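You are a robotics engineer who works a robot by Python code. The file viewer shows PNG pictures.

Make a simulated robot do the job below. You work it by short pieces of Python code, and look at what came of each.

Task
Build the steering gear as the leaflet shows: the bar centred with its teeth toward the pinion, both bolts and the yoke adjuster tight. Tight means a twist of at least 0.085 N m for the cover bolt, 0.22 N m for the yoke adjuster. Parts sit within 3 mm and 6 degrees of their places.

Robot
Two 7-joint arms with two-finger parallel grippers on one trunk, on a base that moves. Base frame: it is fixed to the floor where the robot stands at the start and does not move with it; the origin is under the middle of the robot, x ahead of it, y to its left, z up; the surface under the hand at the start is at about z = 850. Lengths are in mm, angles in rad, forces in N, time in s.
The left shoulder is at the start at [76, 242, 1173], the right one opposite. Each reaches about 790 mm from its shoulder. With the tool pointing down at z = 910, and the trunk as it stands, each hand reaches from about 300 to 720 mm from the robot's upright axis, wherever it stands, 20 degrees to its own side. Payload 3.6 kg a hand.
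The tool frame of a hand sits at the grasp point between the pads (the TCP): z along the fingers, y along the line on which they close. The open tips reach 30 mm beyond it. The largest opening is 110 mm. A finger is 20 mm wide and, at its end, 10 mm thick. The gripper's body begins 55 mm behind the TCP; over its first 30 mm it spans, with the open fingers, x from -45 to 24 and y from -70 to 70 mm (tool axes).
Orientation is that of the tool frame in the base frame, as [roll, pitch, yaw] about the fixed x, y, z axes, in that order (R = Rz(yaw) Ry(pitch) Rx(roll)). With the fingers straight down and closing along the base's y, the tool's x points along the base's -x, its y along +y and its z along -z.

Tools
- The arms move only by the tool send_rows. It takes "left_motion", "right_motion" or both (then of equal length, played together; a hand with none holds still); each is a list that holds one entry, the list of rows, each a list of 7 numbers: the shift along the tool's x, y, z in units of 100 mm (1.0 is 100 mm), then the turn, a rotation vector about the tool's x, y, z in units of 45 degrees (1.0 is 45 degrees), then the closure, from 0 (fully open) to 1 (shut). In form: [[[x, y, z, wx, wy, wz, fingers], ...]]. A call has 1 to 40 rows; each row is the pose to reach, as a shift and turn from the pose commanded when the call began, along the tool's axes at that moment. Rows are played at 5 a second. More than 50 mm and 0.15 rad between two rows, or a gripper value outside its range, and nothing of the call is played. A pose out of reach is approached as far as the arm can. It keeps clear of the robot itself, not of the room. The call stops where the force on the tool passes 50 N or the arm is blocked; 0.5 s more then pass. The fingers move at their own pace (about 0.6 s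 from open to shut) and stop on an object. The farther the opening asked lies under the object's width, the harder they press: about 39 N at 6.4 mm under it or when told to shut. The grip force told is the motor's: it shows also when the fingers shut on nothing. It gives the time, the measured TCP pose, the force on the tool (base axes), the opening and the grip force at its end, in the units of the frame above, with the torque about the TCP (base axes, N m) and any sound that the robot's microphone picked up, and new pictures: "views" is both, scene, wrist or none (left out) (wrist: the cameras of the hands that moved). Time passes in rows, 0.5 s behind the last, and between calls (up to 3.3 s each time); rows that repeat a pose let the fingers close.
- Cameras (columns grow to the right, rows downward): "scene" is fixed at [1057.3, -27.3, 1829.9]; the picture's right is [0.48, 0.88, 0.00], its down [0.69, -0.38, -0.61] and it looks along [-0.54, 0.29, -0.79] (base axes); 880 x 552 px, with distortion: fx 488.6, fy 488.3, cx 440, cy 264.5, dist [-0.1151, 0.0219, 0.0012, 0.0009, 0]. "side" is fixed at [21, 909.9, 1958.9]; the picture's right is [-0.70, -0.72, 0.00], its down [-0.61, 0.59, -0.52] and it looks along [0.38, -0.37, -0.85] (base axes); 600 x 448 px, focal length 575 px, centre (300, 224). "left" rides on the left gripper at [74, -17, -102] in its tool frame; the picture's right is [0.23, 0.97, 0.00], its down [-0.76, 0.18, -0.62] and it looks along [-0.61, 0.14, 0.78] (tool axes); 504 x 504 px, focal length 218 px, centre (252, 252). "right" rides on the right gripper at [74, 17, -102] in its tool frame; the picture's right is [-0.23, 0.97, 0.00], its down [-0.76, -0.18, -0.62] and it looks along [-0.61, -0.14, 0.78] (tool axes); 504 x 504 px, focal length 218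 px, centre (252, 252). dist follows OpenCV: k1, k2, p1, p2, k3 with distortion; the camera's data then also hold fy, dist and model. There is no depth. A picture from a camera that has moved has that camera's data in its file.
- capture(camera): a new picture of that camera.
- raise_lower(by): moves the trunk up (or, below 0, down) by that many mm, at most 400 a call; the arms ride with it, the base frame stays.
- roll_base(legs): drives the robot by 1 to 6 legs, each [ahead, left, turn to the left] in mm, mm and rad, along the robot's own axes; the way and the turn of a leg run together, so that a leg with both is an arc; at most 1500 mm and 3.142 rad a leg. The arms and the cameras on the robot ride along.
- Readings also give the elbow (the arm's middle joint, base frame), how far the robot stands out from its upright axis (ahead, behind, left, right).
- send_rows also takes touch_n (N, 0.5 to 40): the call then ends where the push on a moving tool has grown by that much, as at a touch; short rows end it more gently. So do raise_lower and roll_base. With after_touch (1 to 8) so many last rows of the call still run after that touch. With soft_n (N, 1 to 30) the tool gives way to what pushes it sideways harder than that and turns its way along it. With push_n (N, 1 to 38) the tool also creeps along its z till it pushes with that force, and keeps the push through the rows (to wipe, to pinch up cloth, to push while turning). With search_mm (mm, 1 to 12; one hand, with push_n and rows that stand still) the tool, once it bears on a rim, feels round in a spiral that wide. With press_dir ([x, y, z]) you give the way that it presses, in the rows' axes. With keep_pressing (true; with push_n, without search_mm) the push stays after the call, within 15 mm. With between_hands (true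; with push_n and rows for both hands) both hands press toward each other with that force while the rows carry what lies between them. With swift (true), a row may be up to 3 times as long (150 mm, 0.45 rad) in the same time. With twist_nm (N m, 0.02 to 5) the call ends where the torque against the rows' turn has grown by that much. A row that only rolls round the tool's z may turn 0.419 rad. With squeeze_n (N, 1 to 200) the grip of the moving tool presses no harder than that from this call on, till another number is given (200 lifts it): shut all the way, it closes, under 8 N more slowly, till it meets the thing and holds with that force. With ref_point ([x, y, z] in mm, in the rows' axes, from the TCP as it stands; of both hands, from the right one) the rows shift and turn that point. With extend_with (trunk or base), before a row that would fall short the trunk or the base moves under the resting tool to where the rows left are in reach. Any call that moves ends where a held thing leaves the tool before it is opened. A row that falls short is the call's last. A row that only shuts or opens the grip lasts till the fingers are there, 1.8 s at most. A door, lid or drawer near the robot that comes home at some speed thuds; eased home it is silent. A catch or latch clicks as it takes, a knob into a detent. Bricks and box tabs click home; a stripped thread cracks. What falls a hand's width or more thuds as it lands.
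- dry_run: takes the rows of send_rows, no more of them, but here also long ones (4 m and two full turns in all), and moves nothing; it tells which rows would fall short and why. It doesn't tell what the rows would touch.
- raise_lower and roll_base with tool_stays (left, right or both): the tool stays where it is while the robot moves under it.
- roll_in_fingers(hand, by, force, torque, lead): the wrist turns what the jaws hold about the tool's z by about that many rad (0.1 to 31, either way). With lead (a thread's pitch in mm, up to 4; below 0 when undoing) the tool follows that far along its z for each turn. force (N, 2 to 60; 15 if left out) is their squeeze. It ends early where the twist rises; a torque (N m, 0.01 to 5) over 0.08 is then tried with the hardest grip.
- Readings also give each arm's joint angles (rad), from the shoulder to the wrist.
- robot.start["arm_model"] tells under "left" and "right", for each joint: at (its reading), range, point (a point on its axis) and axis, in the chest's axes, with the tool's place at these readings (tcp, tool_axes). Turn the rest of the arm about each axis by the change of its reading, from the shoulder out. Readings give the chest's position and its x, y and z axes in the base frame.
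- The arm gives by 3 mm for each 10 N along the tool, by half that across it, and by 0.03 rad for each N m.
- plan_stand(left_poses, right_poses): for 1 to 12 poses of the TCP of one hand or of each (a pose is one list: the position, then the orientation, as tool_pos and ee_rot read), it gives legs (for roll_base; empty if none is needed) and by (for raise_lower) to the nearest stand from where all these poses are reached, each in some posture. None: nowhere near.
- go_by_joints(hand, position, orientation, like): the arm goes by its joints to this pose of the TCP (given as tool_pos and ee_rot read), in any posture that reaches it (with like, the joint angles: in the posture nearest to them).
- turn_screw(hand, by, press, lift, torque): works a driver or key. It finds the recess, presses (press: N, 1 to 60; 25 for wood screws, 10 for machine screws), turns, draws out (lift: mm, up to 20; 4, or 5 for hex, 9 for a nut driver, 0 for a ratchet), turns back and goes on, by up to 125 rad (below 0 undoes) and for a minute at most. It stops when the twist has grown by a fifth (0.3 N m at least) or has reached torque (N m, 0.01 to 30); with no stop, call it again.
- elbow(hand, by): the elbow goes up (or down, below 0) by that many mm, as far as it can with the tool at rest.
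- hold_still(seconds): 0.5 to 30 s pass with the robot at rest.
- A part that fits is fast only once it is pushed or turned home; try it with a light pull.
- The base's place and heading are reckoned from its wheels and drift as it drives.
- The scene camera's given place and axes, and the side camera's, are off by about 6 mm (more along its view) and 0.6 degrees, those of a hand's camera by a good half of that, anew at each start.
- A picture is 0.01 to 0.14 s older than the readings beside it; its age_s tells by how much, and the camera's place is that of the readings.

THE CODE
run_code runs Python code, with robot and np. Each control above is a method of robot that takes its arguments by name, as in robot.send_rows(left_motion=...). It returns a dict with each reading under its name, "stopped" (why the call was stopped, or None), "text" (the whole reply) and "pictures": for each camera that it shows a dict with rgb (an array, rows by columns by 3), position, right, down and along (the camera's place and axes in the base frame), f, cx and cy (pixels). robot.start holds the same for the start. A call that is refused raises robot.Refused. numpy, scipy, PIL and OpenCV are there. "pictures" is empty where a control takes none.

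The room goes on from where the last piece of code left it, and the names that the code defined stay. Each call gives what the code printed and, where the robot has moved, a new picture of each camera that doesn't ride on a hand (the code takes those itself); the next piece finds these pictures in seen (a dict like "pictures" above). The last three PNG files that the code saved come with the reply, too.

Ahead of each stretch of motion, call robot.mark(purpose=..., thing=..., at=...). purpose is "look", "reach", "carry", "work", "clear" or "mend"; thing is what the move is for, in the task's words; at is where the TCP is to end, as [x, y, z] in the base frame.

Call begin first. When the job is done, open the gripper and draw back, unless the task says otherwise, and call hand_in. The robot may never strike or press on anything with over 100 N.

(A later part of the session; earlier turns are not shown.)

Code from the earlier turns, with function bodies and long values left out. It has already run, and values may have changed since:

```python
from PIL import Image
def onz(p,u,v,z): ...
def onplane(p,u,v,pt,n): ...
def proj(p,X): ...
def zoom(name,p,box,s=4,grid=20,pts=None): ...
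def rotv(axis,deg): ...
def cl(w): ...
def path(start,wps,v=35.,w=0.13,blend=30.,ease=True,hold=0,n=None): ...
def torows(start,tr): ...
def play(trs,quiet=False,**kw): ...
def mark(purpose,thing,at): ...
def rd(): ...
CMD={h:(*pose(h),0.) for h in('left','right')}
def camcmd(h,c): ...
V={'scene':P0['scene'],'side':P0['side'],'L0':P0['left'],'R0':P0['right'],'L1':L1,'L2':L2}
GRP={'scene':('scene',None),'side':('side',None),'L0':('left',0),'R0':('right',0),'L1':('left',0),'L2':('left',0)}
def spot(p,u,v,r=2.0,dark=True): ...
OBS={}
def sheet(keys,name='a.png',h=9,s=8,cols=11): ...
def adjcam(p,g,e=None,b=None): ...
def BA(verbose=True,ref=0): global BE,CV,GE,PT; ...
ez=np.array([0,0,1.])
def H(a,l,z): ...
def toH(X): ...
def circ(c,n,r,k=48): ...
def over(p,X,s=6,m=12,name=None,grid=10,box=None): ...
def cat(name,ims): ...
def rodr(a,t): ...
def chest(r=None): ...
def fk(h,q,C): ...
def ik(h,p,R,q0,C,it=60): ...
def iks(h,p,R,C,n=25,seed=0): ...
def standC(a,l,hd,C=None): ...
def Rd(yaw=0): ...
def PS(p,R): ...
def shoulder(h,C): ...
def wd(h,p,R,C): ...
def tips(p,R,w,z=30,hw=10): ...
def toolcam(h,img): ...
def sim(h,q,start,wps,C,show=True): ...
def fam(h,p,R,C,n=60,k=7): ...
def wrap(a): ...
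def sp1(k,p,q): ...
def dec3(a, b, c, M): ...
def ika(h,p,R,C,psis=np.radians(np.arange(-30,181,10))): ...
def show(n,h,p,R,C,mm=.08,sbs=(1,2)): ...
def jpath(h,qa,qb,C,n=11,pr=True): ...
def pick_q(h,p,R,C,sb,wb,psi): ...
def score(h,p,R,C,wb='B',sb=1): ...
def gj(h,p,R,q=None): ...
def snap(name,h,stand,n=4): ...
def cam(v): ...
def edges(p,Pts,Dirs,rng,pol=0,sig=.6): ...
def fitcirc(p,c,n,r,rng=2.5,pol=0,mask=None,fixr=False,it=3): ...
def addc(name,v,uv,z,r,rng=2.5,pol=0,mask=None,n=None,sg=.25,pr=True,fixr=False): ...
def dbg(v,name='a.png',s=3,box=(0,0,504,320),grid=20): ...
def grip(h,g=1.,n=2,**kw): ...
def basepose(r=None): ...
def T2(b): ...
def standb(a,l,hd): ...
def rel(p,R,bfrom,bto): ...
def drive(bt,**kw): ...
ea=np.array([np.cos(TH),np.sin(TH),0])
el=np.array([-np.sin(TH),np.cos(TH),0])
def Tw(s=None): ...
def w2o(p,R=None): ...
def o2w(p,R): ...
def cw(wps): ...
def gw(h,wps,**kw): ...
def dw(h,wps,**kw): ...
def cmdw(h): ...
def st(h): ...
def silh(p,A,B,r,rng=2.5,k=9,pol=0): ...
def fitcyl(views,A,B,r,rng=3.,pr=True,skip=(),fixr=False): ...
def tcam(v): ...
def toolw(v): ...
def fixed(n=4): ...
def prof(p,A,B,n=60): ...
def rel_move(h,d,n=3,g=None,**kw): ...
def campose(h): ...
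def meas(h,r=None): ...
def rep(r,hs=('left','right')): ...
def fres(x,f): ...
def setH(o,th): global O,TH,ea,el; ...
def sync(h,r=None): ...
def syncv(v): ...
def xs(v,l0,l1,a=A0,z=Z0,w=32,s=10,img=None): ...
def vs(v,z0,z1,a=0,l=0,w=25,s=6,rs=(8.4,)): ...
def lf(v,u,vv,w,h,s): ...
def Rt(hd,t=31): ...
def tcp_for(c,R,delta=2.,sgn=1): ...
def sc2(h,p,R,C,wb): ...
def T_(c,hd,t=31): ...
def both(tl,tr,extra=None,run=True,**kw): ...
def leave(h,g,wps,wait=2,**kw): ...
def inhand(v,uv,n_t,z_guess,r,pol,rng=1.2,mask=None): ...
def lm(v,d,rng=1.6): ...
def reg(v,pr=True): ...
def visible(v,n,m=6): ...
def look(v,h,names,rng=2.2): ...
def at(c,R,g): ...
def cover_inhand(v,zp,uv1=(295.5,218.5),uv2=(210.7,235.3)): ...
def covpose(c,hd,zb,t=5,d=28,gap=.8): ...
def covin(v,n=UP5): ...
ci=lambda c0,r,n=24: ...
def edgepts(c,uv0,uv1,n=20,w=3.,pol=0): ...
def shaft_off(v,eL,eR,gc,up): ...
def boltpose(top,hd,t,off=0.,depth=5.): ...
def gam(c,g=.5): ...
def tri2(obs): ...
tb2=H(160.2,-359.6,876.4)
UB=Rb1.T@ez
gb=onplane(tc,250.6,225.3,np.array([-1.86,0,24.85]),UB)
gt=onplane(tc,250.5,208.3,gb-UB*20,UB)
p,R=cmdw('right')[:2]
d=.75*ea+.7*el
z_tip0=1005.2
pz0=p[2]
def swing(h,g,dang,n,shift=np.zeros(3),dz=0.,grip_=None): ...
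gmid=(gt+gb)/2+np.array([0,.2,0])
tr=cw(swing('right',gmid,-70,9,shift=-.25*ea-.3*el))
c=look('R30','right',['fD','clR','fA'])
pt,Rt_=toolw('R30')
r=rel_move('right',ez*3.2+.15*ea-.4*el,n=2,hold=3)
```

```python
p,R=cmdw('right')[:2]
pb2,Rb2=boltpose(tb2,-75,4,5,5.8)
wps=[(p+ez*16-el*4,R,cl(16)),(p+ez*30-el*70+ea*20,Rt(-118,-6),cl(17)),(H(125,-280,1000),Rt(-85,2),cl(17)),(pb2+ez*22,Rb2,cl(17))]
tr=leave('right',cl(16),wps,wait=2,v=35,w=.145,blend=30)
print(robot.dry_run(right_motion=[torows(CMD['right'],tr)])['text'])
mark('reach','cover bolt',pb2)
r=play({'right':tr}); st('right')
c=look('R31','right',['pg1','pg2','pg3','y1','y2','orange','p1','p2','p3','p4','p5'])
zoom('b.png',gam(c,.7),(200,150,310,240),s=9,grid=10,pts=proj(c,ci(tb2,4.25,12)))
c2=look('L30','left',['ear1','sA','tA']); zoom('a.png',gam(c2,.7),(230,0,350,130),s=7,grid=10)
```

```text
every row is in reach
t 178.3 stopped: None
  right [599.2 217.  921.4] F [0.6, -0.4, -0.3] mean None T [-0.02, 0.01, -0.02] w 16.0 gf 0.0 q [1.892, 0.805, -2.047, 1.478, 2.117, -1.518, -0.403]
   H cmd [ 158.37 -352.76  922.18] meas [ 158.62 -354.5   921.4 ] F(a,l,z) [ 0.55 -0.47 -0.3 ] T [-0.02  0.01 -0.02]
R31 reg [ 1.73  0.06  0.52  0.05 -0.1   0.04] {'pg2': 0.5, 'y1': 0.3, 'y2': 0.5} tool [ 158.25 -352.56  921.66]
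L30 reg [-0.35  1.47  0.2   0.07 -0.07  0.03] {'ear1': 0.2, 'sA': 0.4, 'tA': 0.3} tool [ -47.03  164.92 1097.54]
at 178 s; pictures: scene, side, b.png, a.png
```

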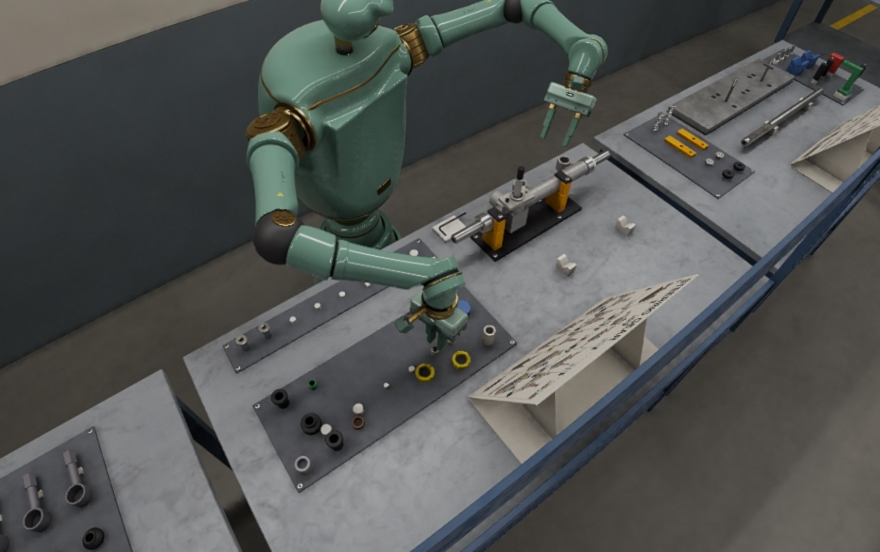

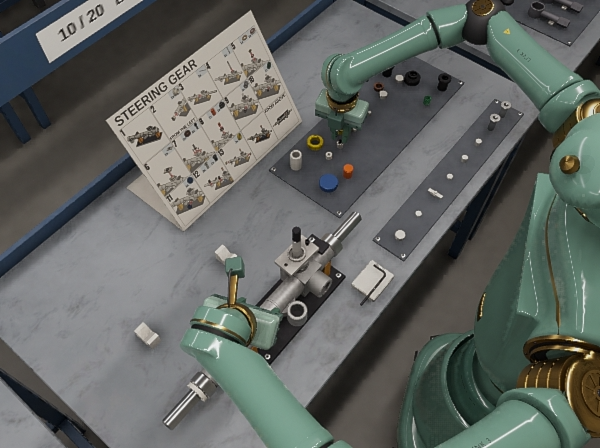

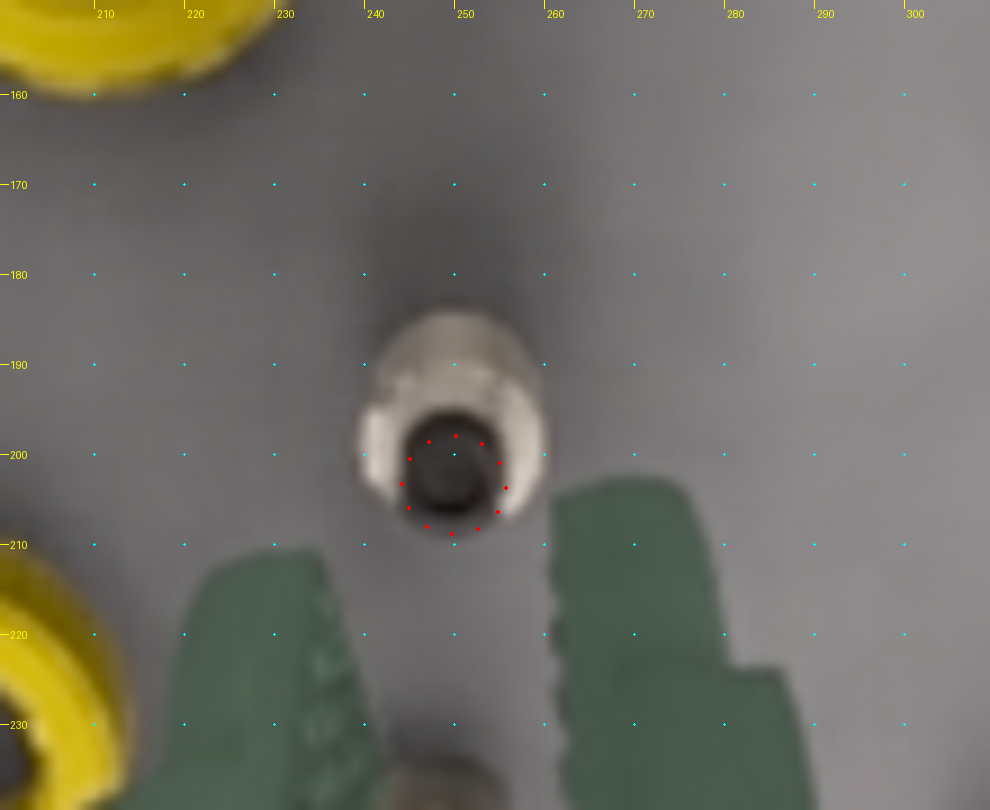

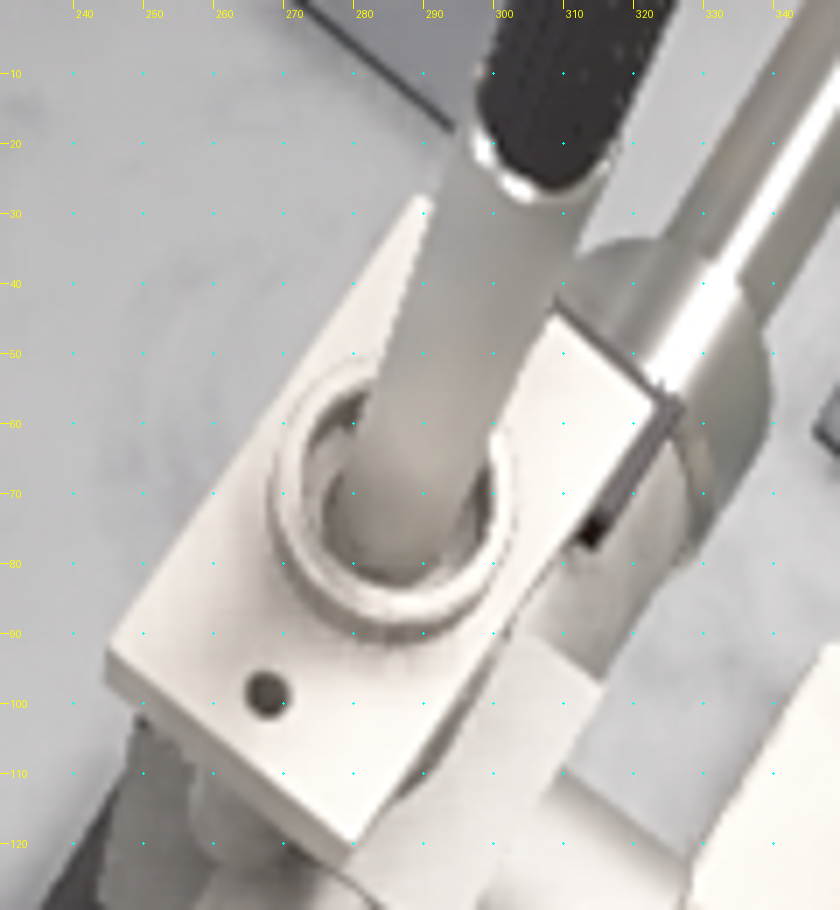

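```python
for v,uv in [('L29',(270.2,99)),('L30',(267.6,98.7))]:
    c2=cam(v); p1,rr,s=fitcirc(c2,onz(c2,*uv,999.5),ez,3.2,1.5,1); print(v,'hole L',toH(p1),rr,s,proj(c2,p1))
    p1,rr,s=fitcirc(c2,PT['ear1'],ez,18.6,2,-1); print(proj(c2,p1))
cat('a.png',[zoom(None,gam(cam(v),.8),(235,10,335,130),s=5.5,grid=10) for v in ('L29','L30')])
```

```text
L29 hole L [ -0.04  28.77 999.5 ] 3.309817699664 0.05 [270.09  99.13]
[284.51 181.76]
L30 hole L [  2.21  30.13 999.5 ] 3.2270596889531418 0.08386243996732257 [267.71  98.85]
[284.49 181.87]
at 178 s; pictures: a.png
```

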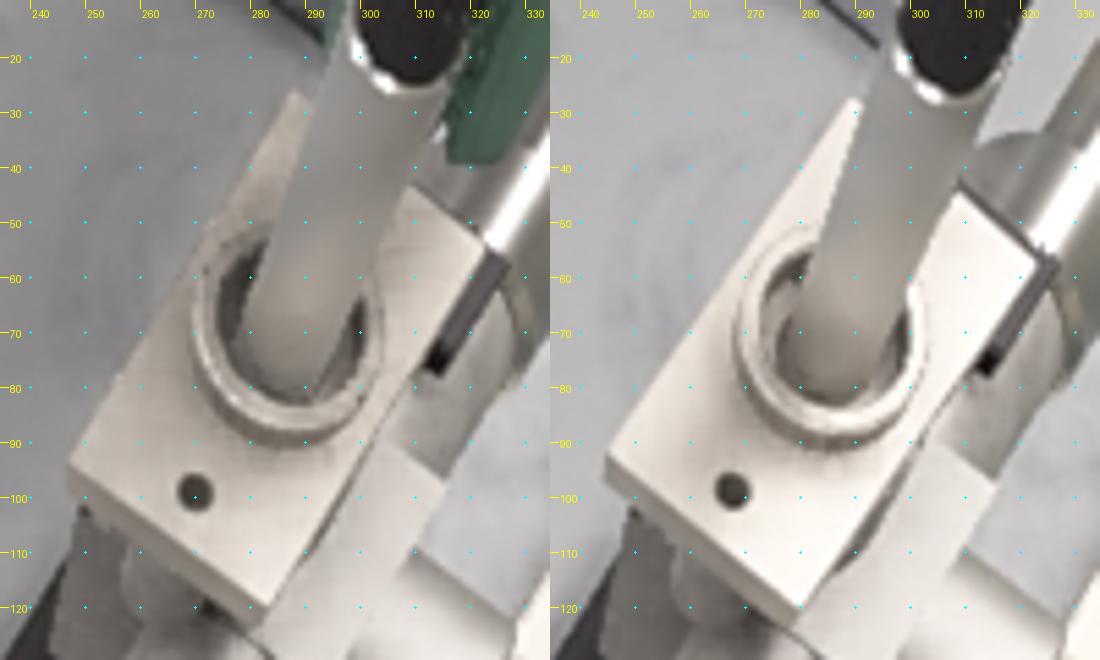

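```python
off=toolw('R31')[0]-cmdw('right')[0]
r=gw('right',[(pb2-off+ez*6,Rb2,cl(16)),(pb2-off,Rb2,cl(16))],v=10,blend=4)
c=look('R32','right',['pg2','y1','y2']); pt,Rt_=toolw('R32'); g0=Rt_.T@(tb2-pt); print(g0)
zoom('b.png',gam(c,.6),(215,175,295,255),s=8,grid=10,pts=proj(c,ci(tb2,4.25,12)))
if abs(g0[1])<.9 and abs(g0[0]-4.6)<1.5 and abs(g0[2]-24.2)<1.2:
    r=grip('right',1.,2); st('right')
    mark('carry','cover bolt',boltpose(H(0,30,1011),-50,4,5,5.8)[0])
    r=rel_move('right',ez*30,n=4)
    c=look('R33','right',['y1','y2','pg2'])
    zoom('a.png',gam(c),(215,175,295,255),s=10,grid=10)
```

```text
t 179.5 stopped: None
  right [598.9 219.1 902.1] F [-0.1, -0.5, -0.1] mean None T [0.0, -0.02, 0.02] w 16.0 gf 0.0 q [1.859, 0.785, -2.073, 1.456, 2.086, -1.454, -0.426]
   H cmd [ 158.49 -352.96  900.7 ] meas [ 158.54 -352.38  902.1 ] F(a,l,z) [-0.16 -0.48 -0.1 ] T [-0.   -0.02  0.02]
R32 reg [ 1.91  1.35 -0.67  0.11 -0.08  0.04] {'pg2': 1.3, 'y1': 0.3, 'y2': 1.0} tool [ 158.91 -351.33  900.86]
[ 6.63  0.98 24.97]
at 180 s; pictures: scene, side, b.png
```

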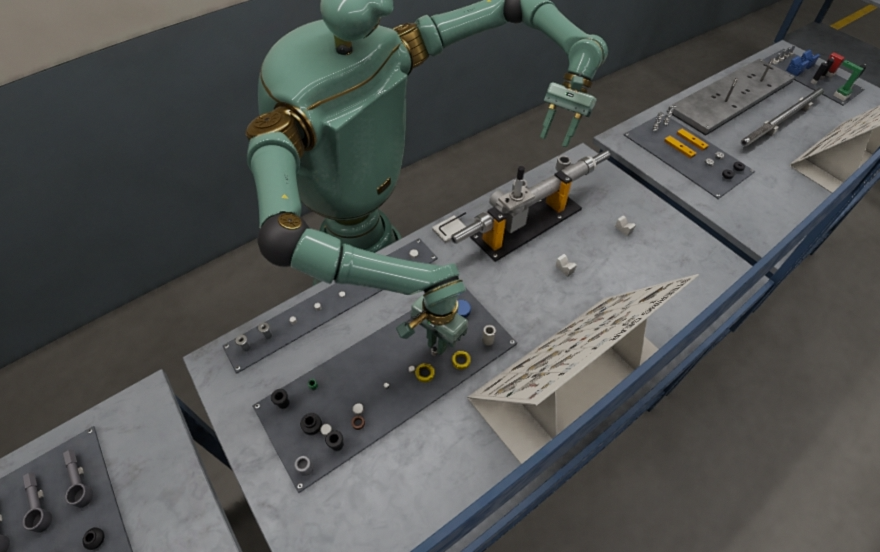

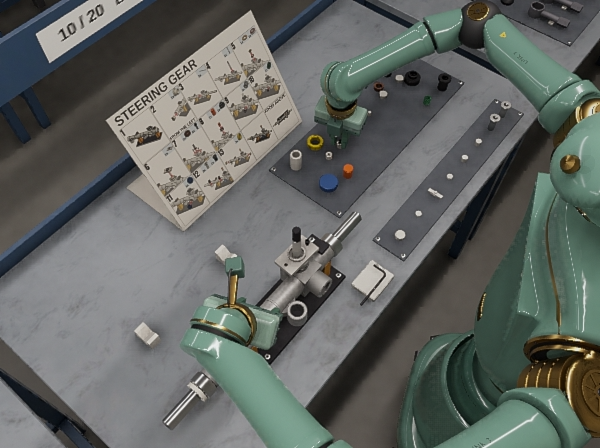

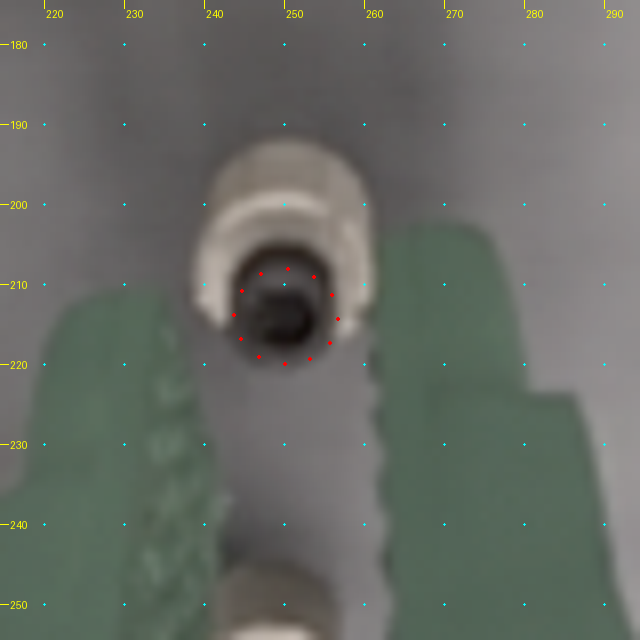

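```python
p,R,g=CMD['right']; p2=p+R@np.array([1.8,1.2,.7])
r=play({'right':[(p2,R,g),(p2,R,g),(p2,R,1.),(p2,R,1.)]}); st('right')
c=look('R32b','right',['pg2','y1','y2']); pt,Rt_=toolw('R32b'); g0=Rt_.T@(tb2-pt); print(g0)
mark('carry','cover bolt',boltpose(H(0,30,1011),-50,4,5,5.8)[0])
r=rel_move('right',ez*30,n=4)
c=look('R33','right',['y1','y2','pg2'])
zoom('a.png',gam(c),(215,175,295,255),s=10,grid=10)
```

```text
t 180.7 stopped: None
  right [598.9 217.7 902. ] F [-0.1, 0.8, 0.4] mean [0.17, -0.27, -0.01] T [0.0, -0.01, -0.04] w 8.6 gf 38.9 q [1.857, 0.791, -2.072, 1.459, 2.084, -1.454, -0.428]
   H cmd [ 157.8  -355.05  900.13] meas [ 158.39 -353.77  902.  ] F(a,l,z) [-0.    0.81  0.4 ] T [-0.   -0.01 -0.04]
R32b reg [ 1.8   0.56 -0.49  0.05 -0.08  0.06] {'pg2': 0.8, 'y1': 0.1, 'y2': 0.5} tool [ 158.19 -353.68  900.7 ]
[ 4.6  -0.37 24.66]
t 182.0 stopped: None
  right [598.5 216.7 931.8] F [-0.4, 0.8, -0.6] mean None T [0.0, -0.05, 0.0] w 8.6 gf 39.0 q [1.918, 0.81, -2.063, 1.489, 2.135, -1.525, -0.401]
   H cmd [ 157.8  -355.05  930.13] meas [ 157.89 -354.72  931.8 ] F(a,l,z) [-0.3   0.84 -0.6 ] T [-0.01 -0.05  0.  ]
R33 reg [ 2.2   0.89 -0.11  0.06 -0.1   0.05] {'y1': 0.1, 'y2': 0.4, 'pg2': 0.7} tool [ 157.66 -354.42  930.85]
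at 182 s; pictures: scene, side, a.png
```

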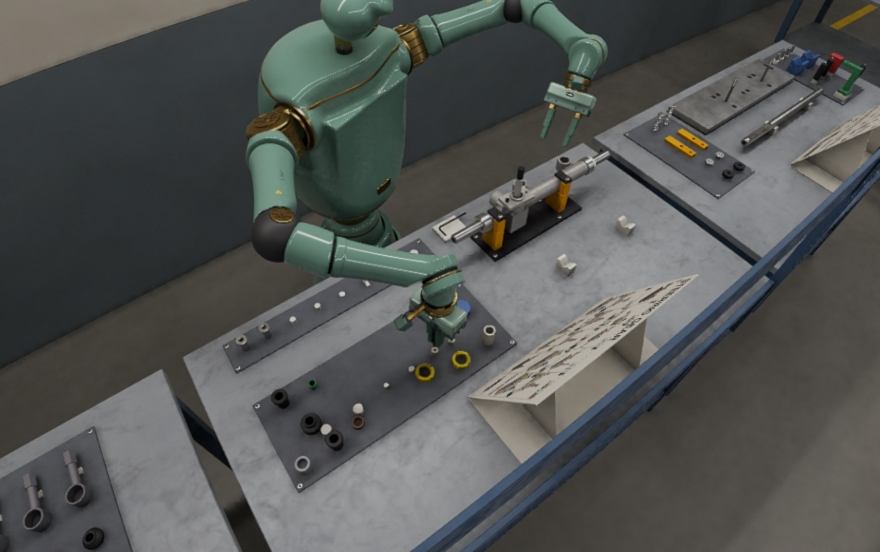

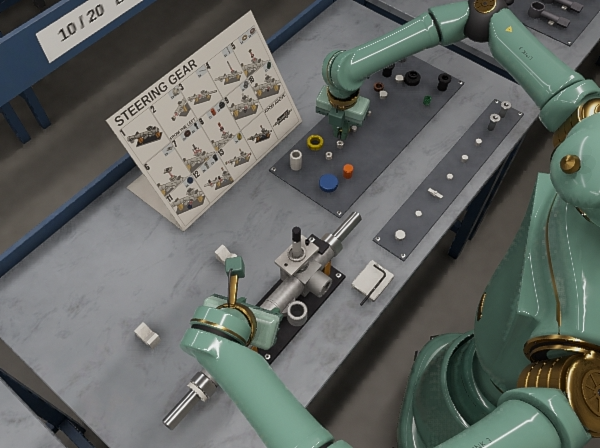

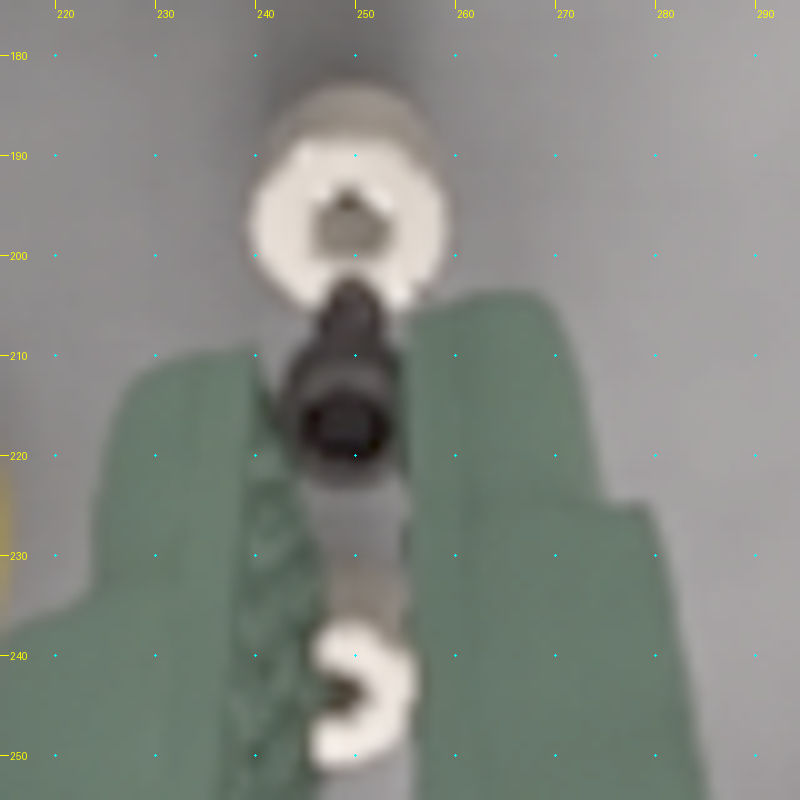

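```python
tc=tcam('R33'); UB=Rb2.T@ez
gb=onplane(tc,249.2,217.0,g0,UB); gt=onplane(tc,249.5,204.7,gb-UB*20,UB); print(gb,gt,gb-UB*20)
RhL=Rt(-50,4); pA=at(H(2.2,30.8,1003.5),RhL,gt)
wps=[(H(130,-230,1030),Rt(-65,4),1),(H(85,-20,1068),RhL,1),(pA+ea*45+el*12+ez*14,RhL,1),(pA+el*5+ea*6+ez*6,RhL,1),(pA,RhL,1)]
dw('right',wps)
r=gw('right',wps,v=28,blend=30)
c=look('R34','right',['fA','fD','clR','ear1']); c2=look('L31','left',['ear1','sA','tA'])
Image.fromarray(c['rgb']).resize((1008,1008)).save('b.png'); zoom('a.png',gam(c2,.7),(215,30,315,130),s=9,grid=10)
```

```text
[ 4.88 -0.17 24.68] [ 3.82 -0.42 44.66] [ 3.49 -0.17 44.63]
12 rows: right hand would fall short: row 11 (row 11: joint 2 at its end (1 is at the shoulder); short by 10.0 mm and 0.0 rad; another posture of the arm reaches the last pose; with extend_with the robot looks for a place from which the rows are in reach)
t 186.0 stopped: None
  right [ 451.8  588.6 1062.9] F [0.2, -1.2, -0.3] mean None T [0.0, 0.02, 0.0] w 8.6 gf 39.4 q [1.862, -0.41, -1.55, 0.337, 2.309, -2.11, -0.447]
   | right hand out of reach, approached as far as the arm can: row 18 (row 18: joint 2 at its end (1 is at the shoulder); short by 14.0 mm and 0.0 rad)
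   H cmd [  50.21   31.09 1062.96] meas [  51.48   30.64 1062.9 ] F(a,l,z) [ 0.05 -1.22 -0.3 ] T [0.   0.02 0.  ]
R34 reg [ 1.48 -1.15  0.31  0.07 -0.02 -0.03] {'fA': 4.1, 'fD': 0.4, 'clR': 0.4, 'ear1': 0.2} tool [  50.37   30.37 1063.4 ]
L31 reg [-0.33  1.57  0.42  0.07 -0.1   0.07] {'ear1': 0.3, 'sA': 0.9, 'tA': 0.6} tool [ -46.48  164.66 1097.57]
at 186 s; pictures: scene, side, b.png, a.png
```

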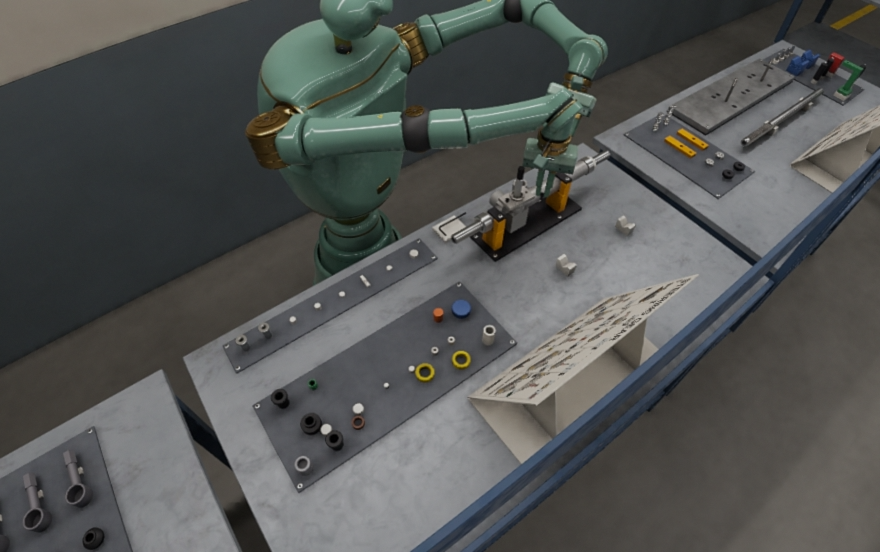

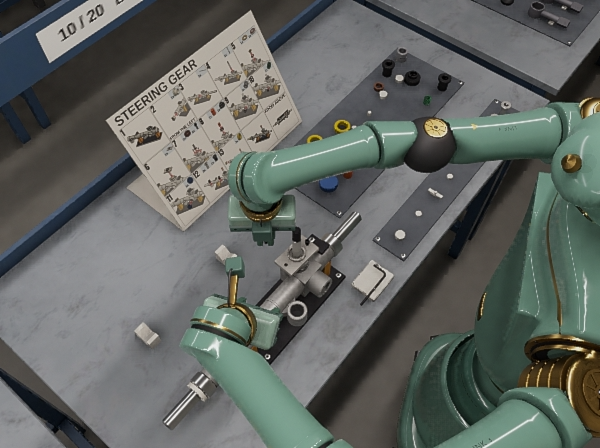

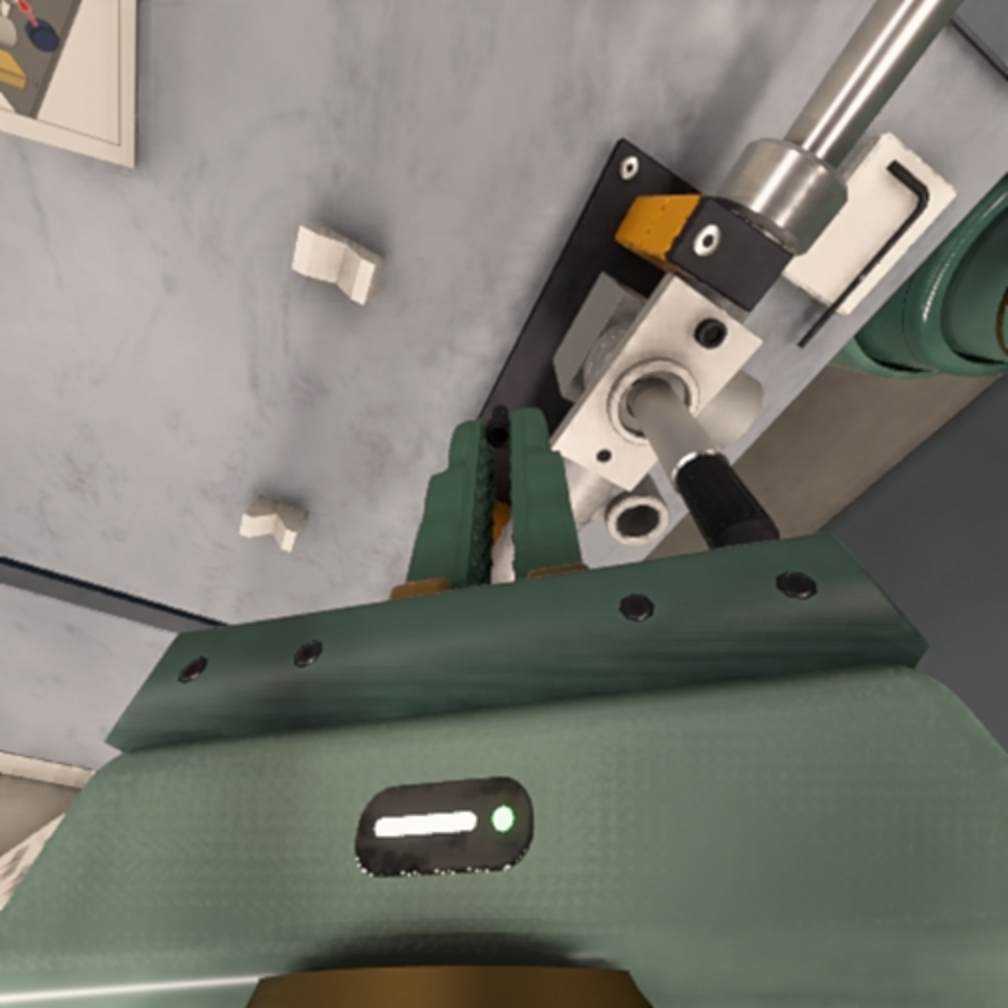

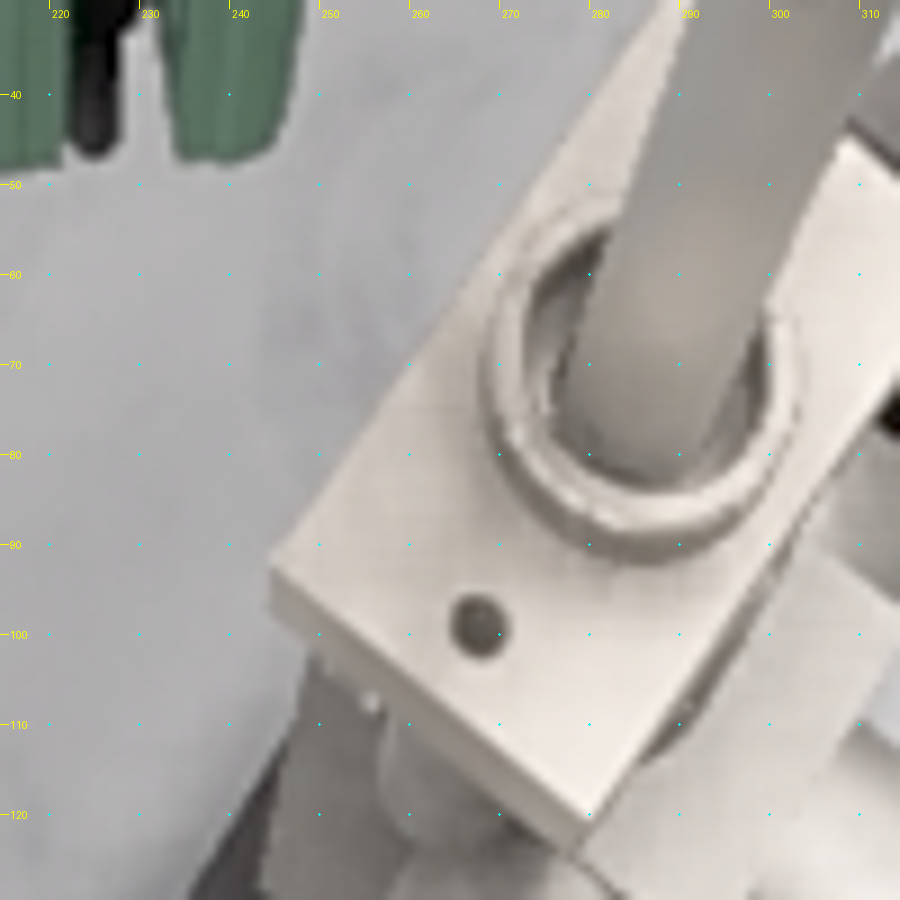

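```python
def safe(h,wps,**kw):
    pk={k:kw.pop(k) for k in list(kw) if k in ('v','w','blend','ease','hold','n')}
    tr=path(CMD[h],cw(wps),**pk); return safetr(h,tr,**kw)
def safetr(h,tr,**kw):
    k=max(1,int(np.ceil(len(tr)/40))); a=tr[::-1][::k][::-1]
    t=robot.dry_run(**{h+'_motion':[torows(CMD[h],a)]})['text']
    if 'every row' not in t: print('NOT RUN',len(tr),t); return None
    r=play({h:tr},**kw); st(h); return r
c=look('R34b','right',['fD','clR','ear1'])
p1,rr,s=fitcirc(c,onz(c,301.8,227.7,999.5),ez,3.2,1.5,1); print(toH(p1),rr,s)
XL=tri2([('R34b',proj(c,p1)),('L30',(267.71,98.85))])
pA=at(np.r_[XL[:2],1003.5],RhL,gt)
r=safe('right',[(pA+ea*18+el*3+ez*7,RhL,1),(pA+ez*1.5+ea*2,RhL,1),(pA,RhL,1)],v=14,blend=8)
c=look('R35','right',['fD','clR','ear1']); c2=look('L32','left',['ear1','sA','tA'])
zoom('b.png',gam(c,.7),(215,165,295,245),s=11,grid=10); zoom('a.png',gam(c2,.7),(225,40,315,130),s=10,grid=10)
```

```text
R34b reg [ 1.59 -0.81  0.55 -0.01 -0.03  0.06] {'fD': 0.0, 'clR': 0.2, 'ear1': 0.3} tool [  50.41   30.5  1063.54]
[  1.37  31.49 999.5 ] 3.086047152012122 0.05
[   2.     30.98 1000.86] [array([-0., -0.]), array([ 0., -0.])]
t 187.6 stopped: None
  right [ 396.6  588.1 1049. ] F [-0.4, -0.2, -0.5] mean None T [0.01, -0.02, 0.0] w 8.6 gf 39.0 q [1.85, -0.264, -1.573, 0.812, 2.337, -2.072, -0.14]
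   H cmd [  -2.77   36.01 1047.78] meas [  -3.46   36.   1049.  ] F(a,l,z) [-0.42 -0.15 -0.5 ] T [ 0.01 -0.02  0.  ]
R35 reg [ 1.51 -0.18  0.33  0.05 -0.02  0.33] {'fD': 0.1, 'clR': 0.4, 'ear1': 0.6} tool [  -4.     34.97 1048.42]
L32 reg [ 0.22  0.57 -1.31  0.08  0.15 -0.13] {'ear1': 0.4, 'sA': 7.1, 'tA': 2.5} tool [ -47.09  164.19 1096.01]
at 188 s; pictures: scene, side, b.png, a.png
```

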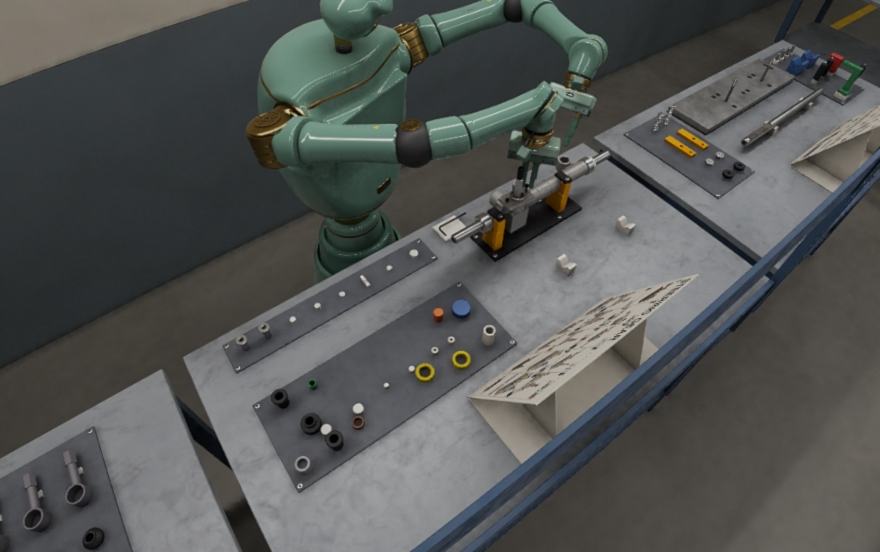

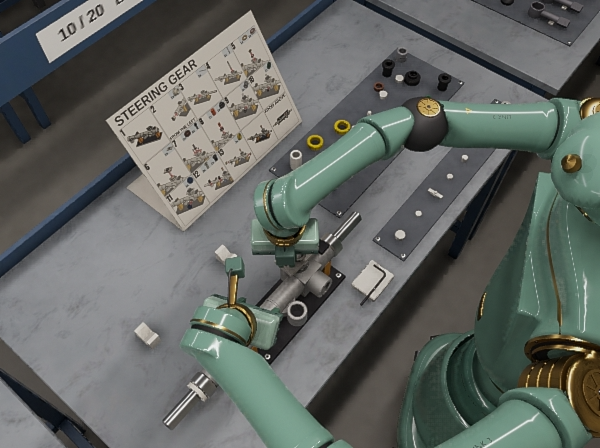

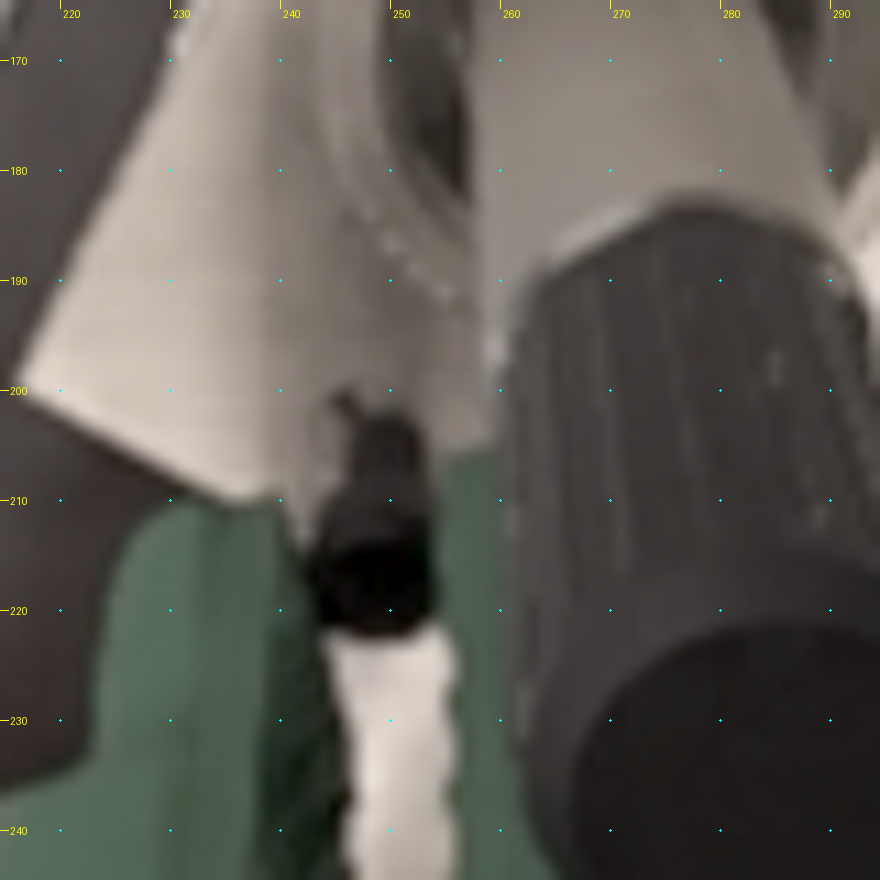

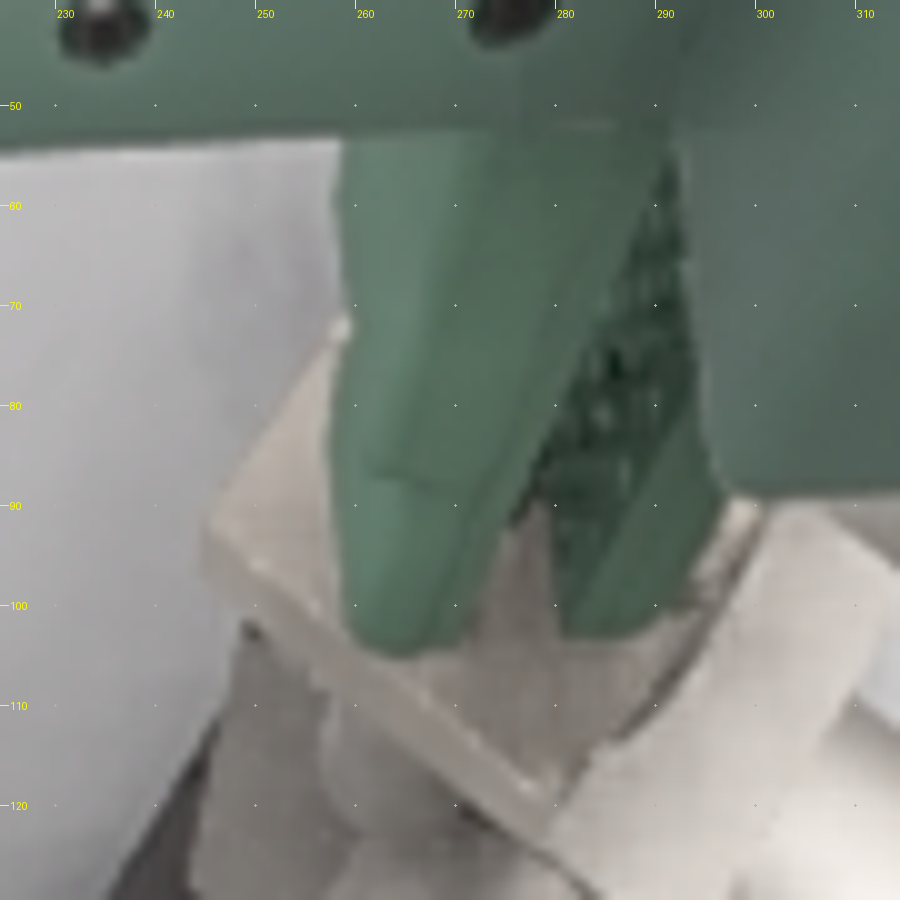

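```python
c=cam('R35'); pt,Rt_=toolw('R35')
K=tri2([('R34b',(275.6,222)),('L30',(244.4,92.3))])
print(toH(onz(c,215.7,199.7,K[2])), 'tip',toH(pt+Rt_@gt),'hole',toH(XL))
g=c['rgb'].astype(float); g=(np.clip((g-20)/110,0,1)*255).astype(np.uint8)
cat('a.png',[zoom(None,g,(232,185,266,225),s=15,grid=10),zoom(None,g,(232,185,266,225),s=15,grid=10,pts=proj(c,ci(XL,3.2,16))),zoom(None,cam('R34b'),(268,210,308,250),s=15,grid=10)])
```

```text
[ 24.42  37.92 998.33] [array([-0.4, -0. ]), array([0.3, 0. ])]
[ 24.06  40.14 998.33] tip [   0.56   29.77 1004.14] hole [   2.     30.98 1000.86]
at 188 s; pictures: a.png
```

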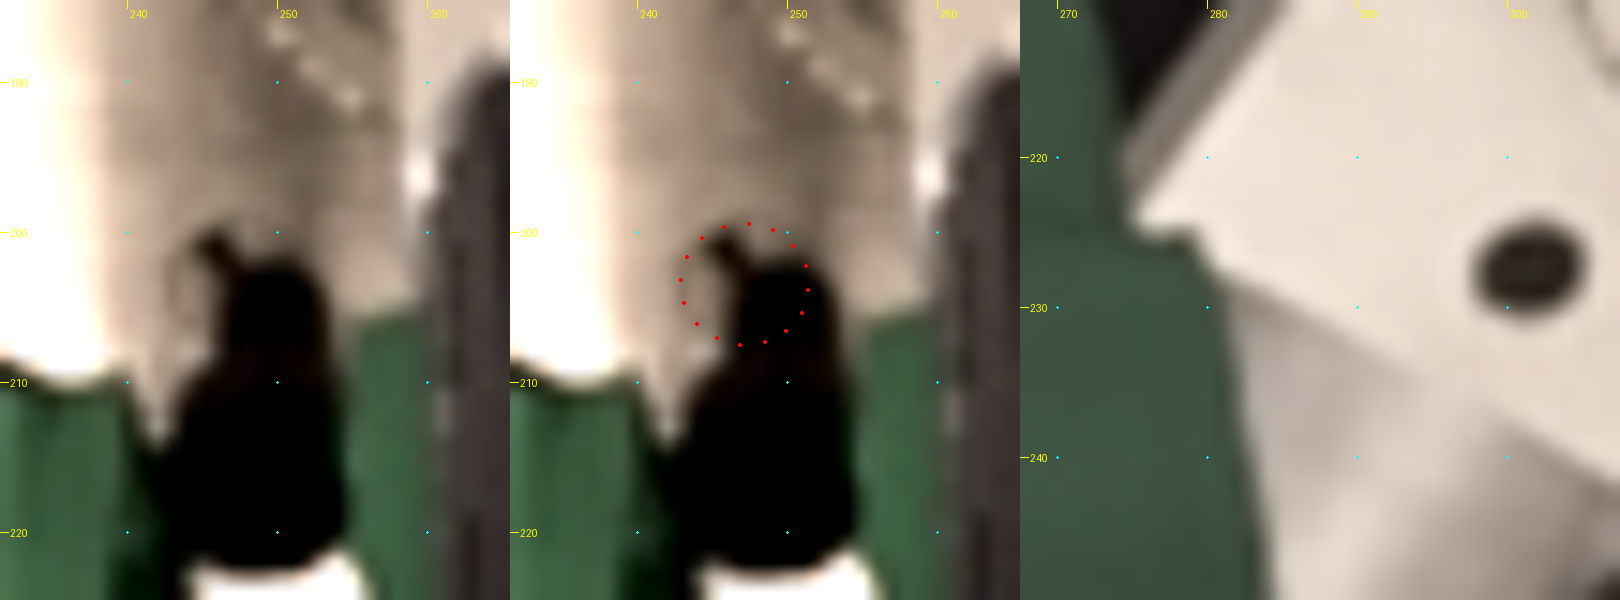

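```python
p,R=cmdw('right')[:2]; d1=1.45*ea+1.3*el; d2=-.45*ea+.4*el
r=safe('right',[(p+d1-ez*1.5,R,1),(p+d1-ez*7.5,R,1),(p+d2-ez*10.5,R,1),(p+d2-ez*16,R,1)],v=1.8,blend=1,touch_n=3)
c=look('R36','right',['fD','clR','ear1']); pt,Rt_=toolw('R36'); print(toH(pt+Rt_@gt))
zoom('b.png',gam(c,.7),(195,150,295,245),s=9,grid=10)
```

```text
t 190.0 stopped: stopped in row 9 (right hand): the force on the tool changed by as much as was asked; the commanded pose now lies on the row's line, as far along as the tool got
  right [ 397.3  588.1 1038.5] F [0.4, -0.8, 0.3] mean None T [0.01, 0.02, 0.0] w 8.6 gf 39.1 q [1.829, -0.267, -1.576, 0.81, 2.311, -2.053, -0.15]
   H cmd [  -3.52   36.73 1037.88] meas [  -2.77   35.93 1038.5 ] F(a,l,z) [ 0.3  -0.84  0.3 ] T [0.01 0.02 0.  ]
R36 reg [ 1.17 -0.79  1.67  0.06  0.1  -0.02] {'fD': 0.3, 'clR': 0.3, 'ear1': 0.3} tool [  -3.33   36.75 1039.05]
[  1.27  31.49 994.77]
at 190 s; pictures: scene, side, b.png
```

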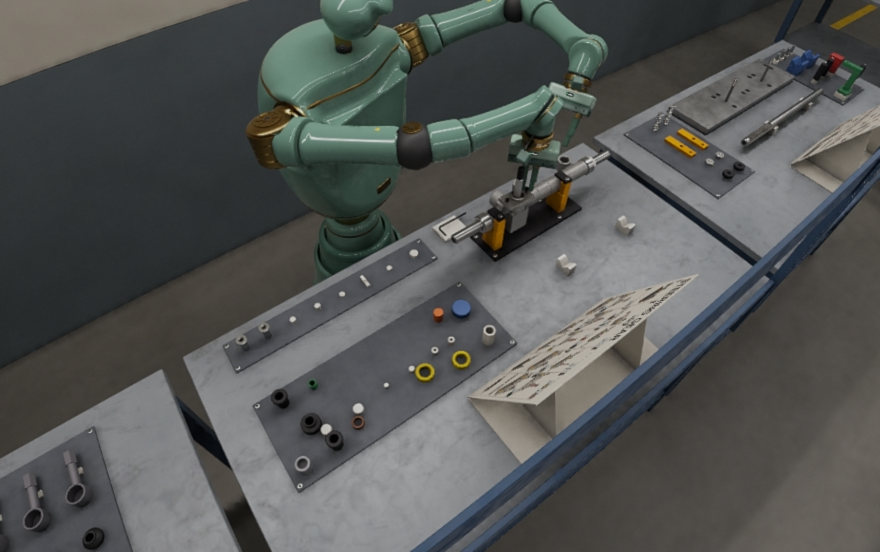

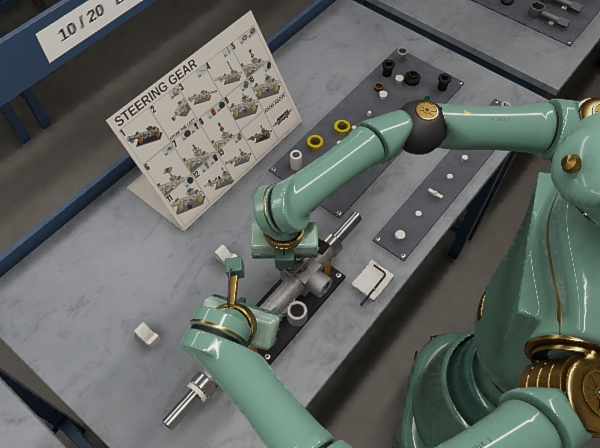

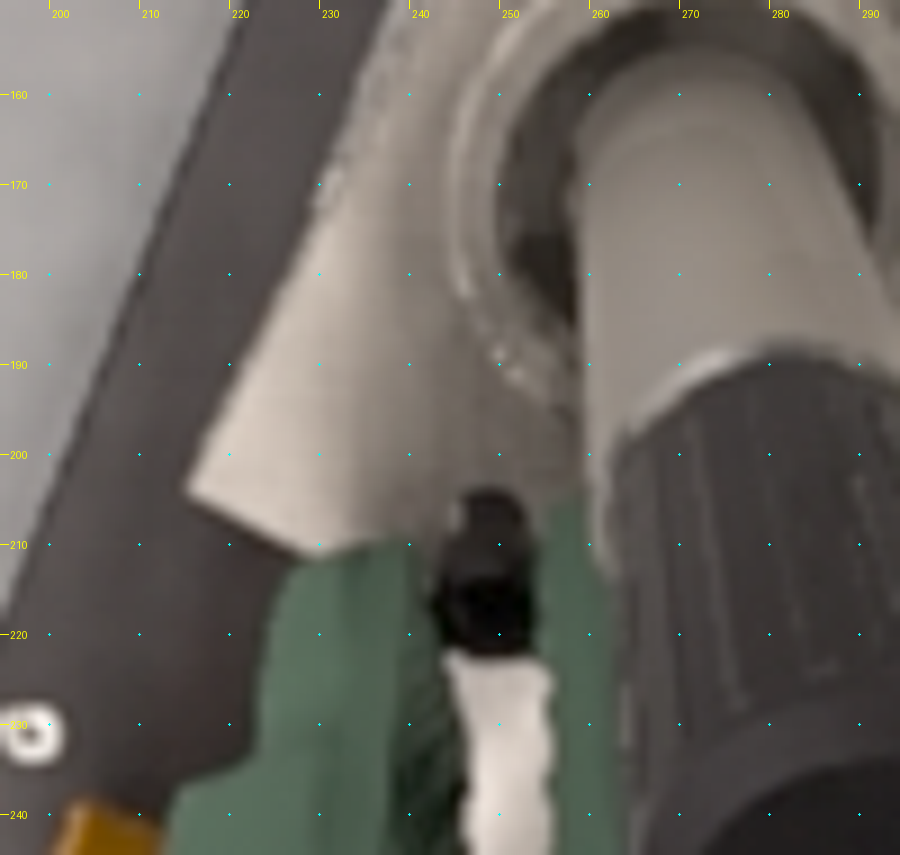

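```python
p,R=cmdw('right')[:2]; d=-1.1*ea-1.1*el
mark('work','cover bolt',p+d-ez*3.5)
r=safe('right',[(p+d+ez*.2,R,1),(p+d-ez*5.5,R,1)],v=1.2,blend=.5,touch_n=4)
c=look('R37','right',['fD','clR','ear1']); pt,Rt_=toolw('R37'); print(toH(pt+Rt_@gt))
zoom('b.png',gam(c,.7),(195,150,295,245),s=9,grid=10)
```

```text
t 192.2 stopped: stopped in row 9 (right hand): the force on the tool changed by as much as was asked; the commanded pose now lies on the row's line, as far along as the tool got
  right [ 395.3  587.5 1035.3] F [-1.4, -2.1, 0.8] mean None T [0.02, 0.01, 0.01] w 8.5 gf 38.8 q [1.822, -0.258, -1.578, 0.827, 2.304, -2.047, -0.143]
   H cmd [  -4.85   35.56 1034.47] meas [  -4.82   35.55 1035.3 ] F(a,l,z) [-1.64 -1.92  0.8 ] T [0.02 0.01 0.01]
R37 reg [ 1.47 -0.1   1.52  0.02  0.02  0.03] {'fD': 0.1, 'clR': 0.2, 'ear1': 0.3} tool [  -4.25   34.71 1035.2 ]
[  0.33  29.5  990.91]
at 192 s; pictures: scene, side, b.png
```

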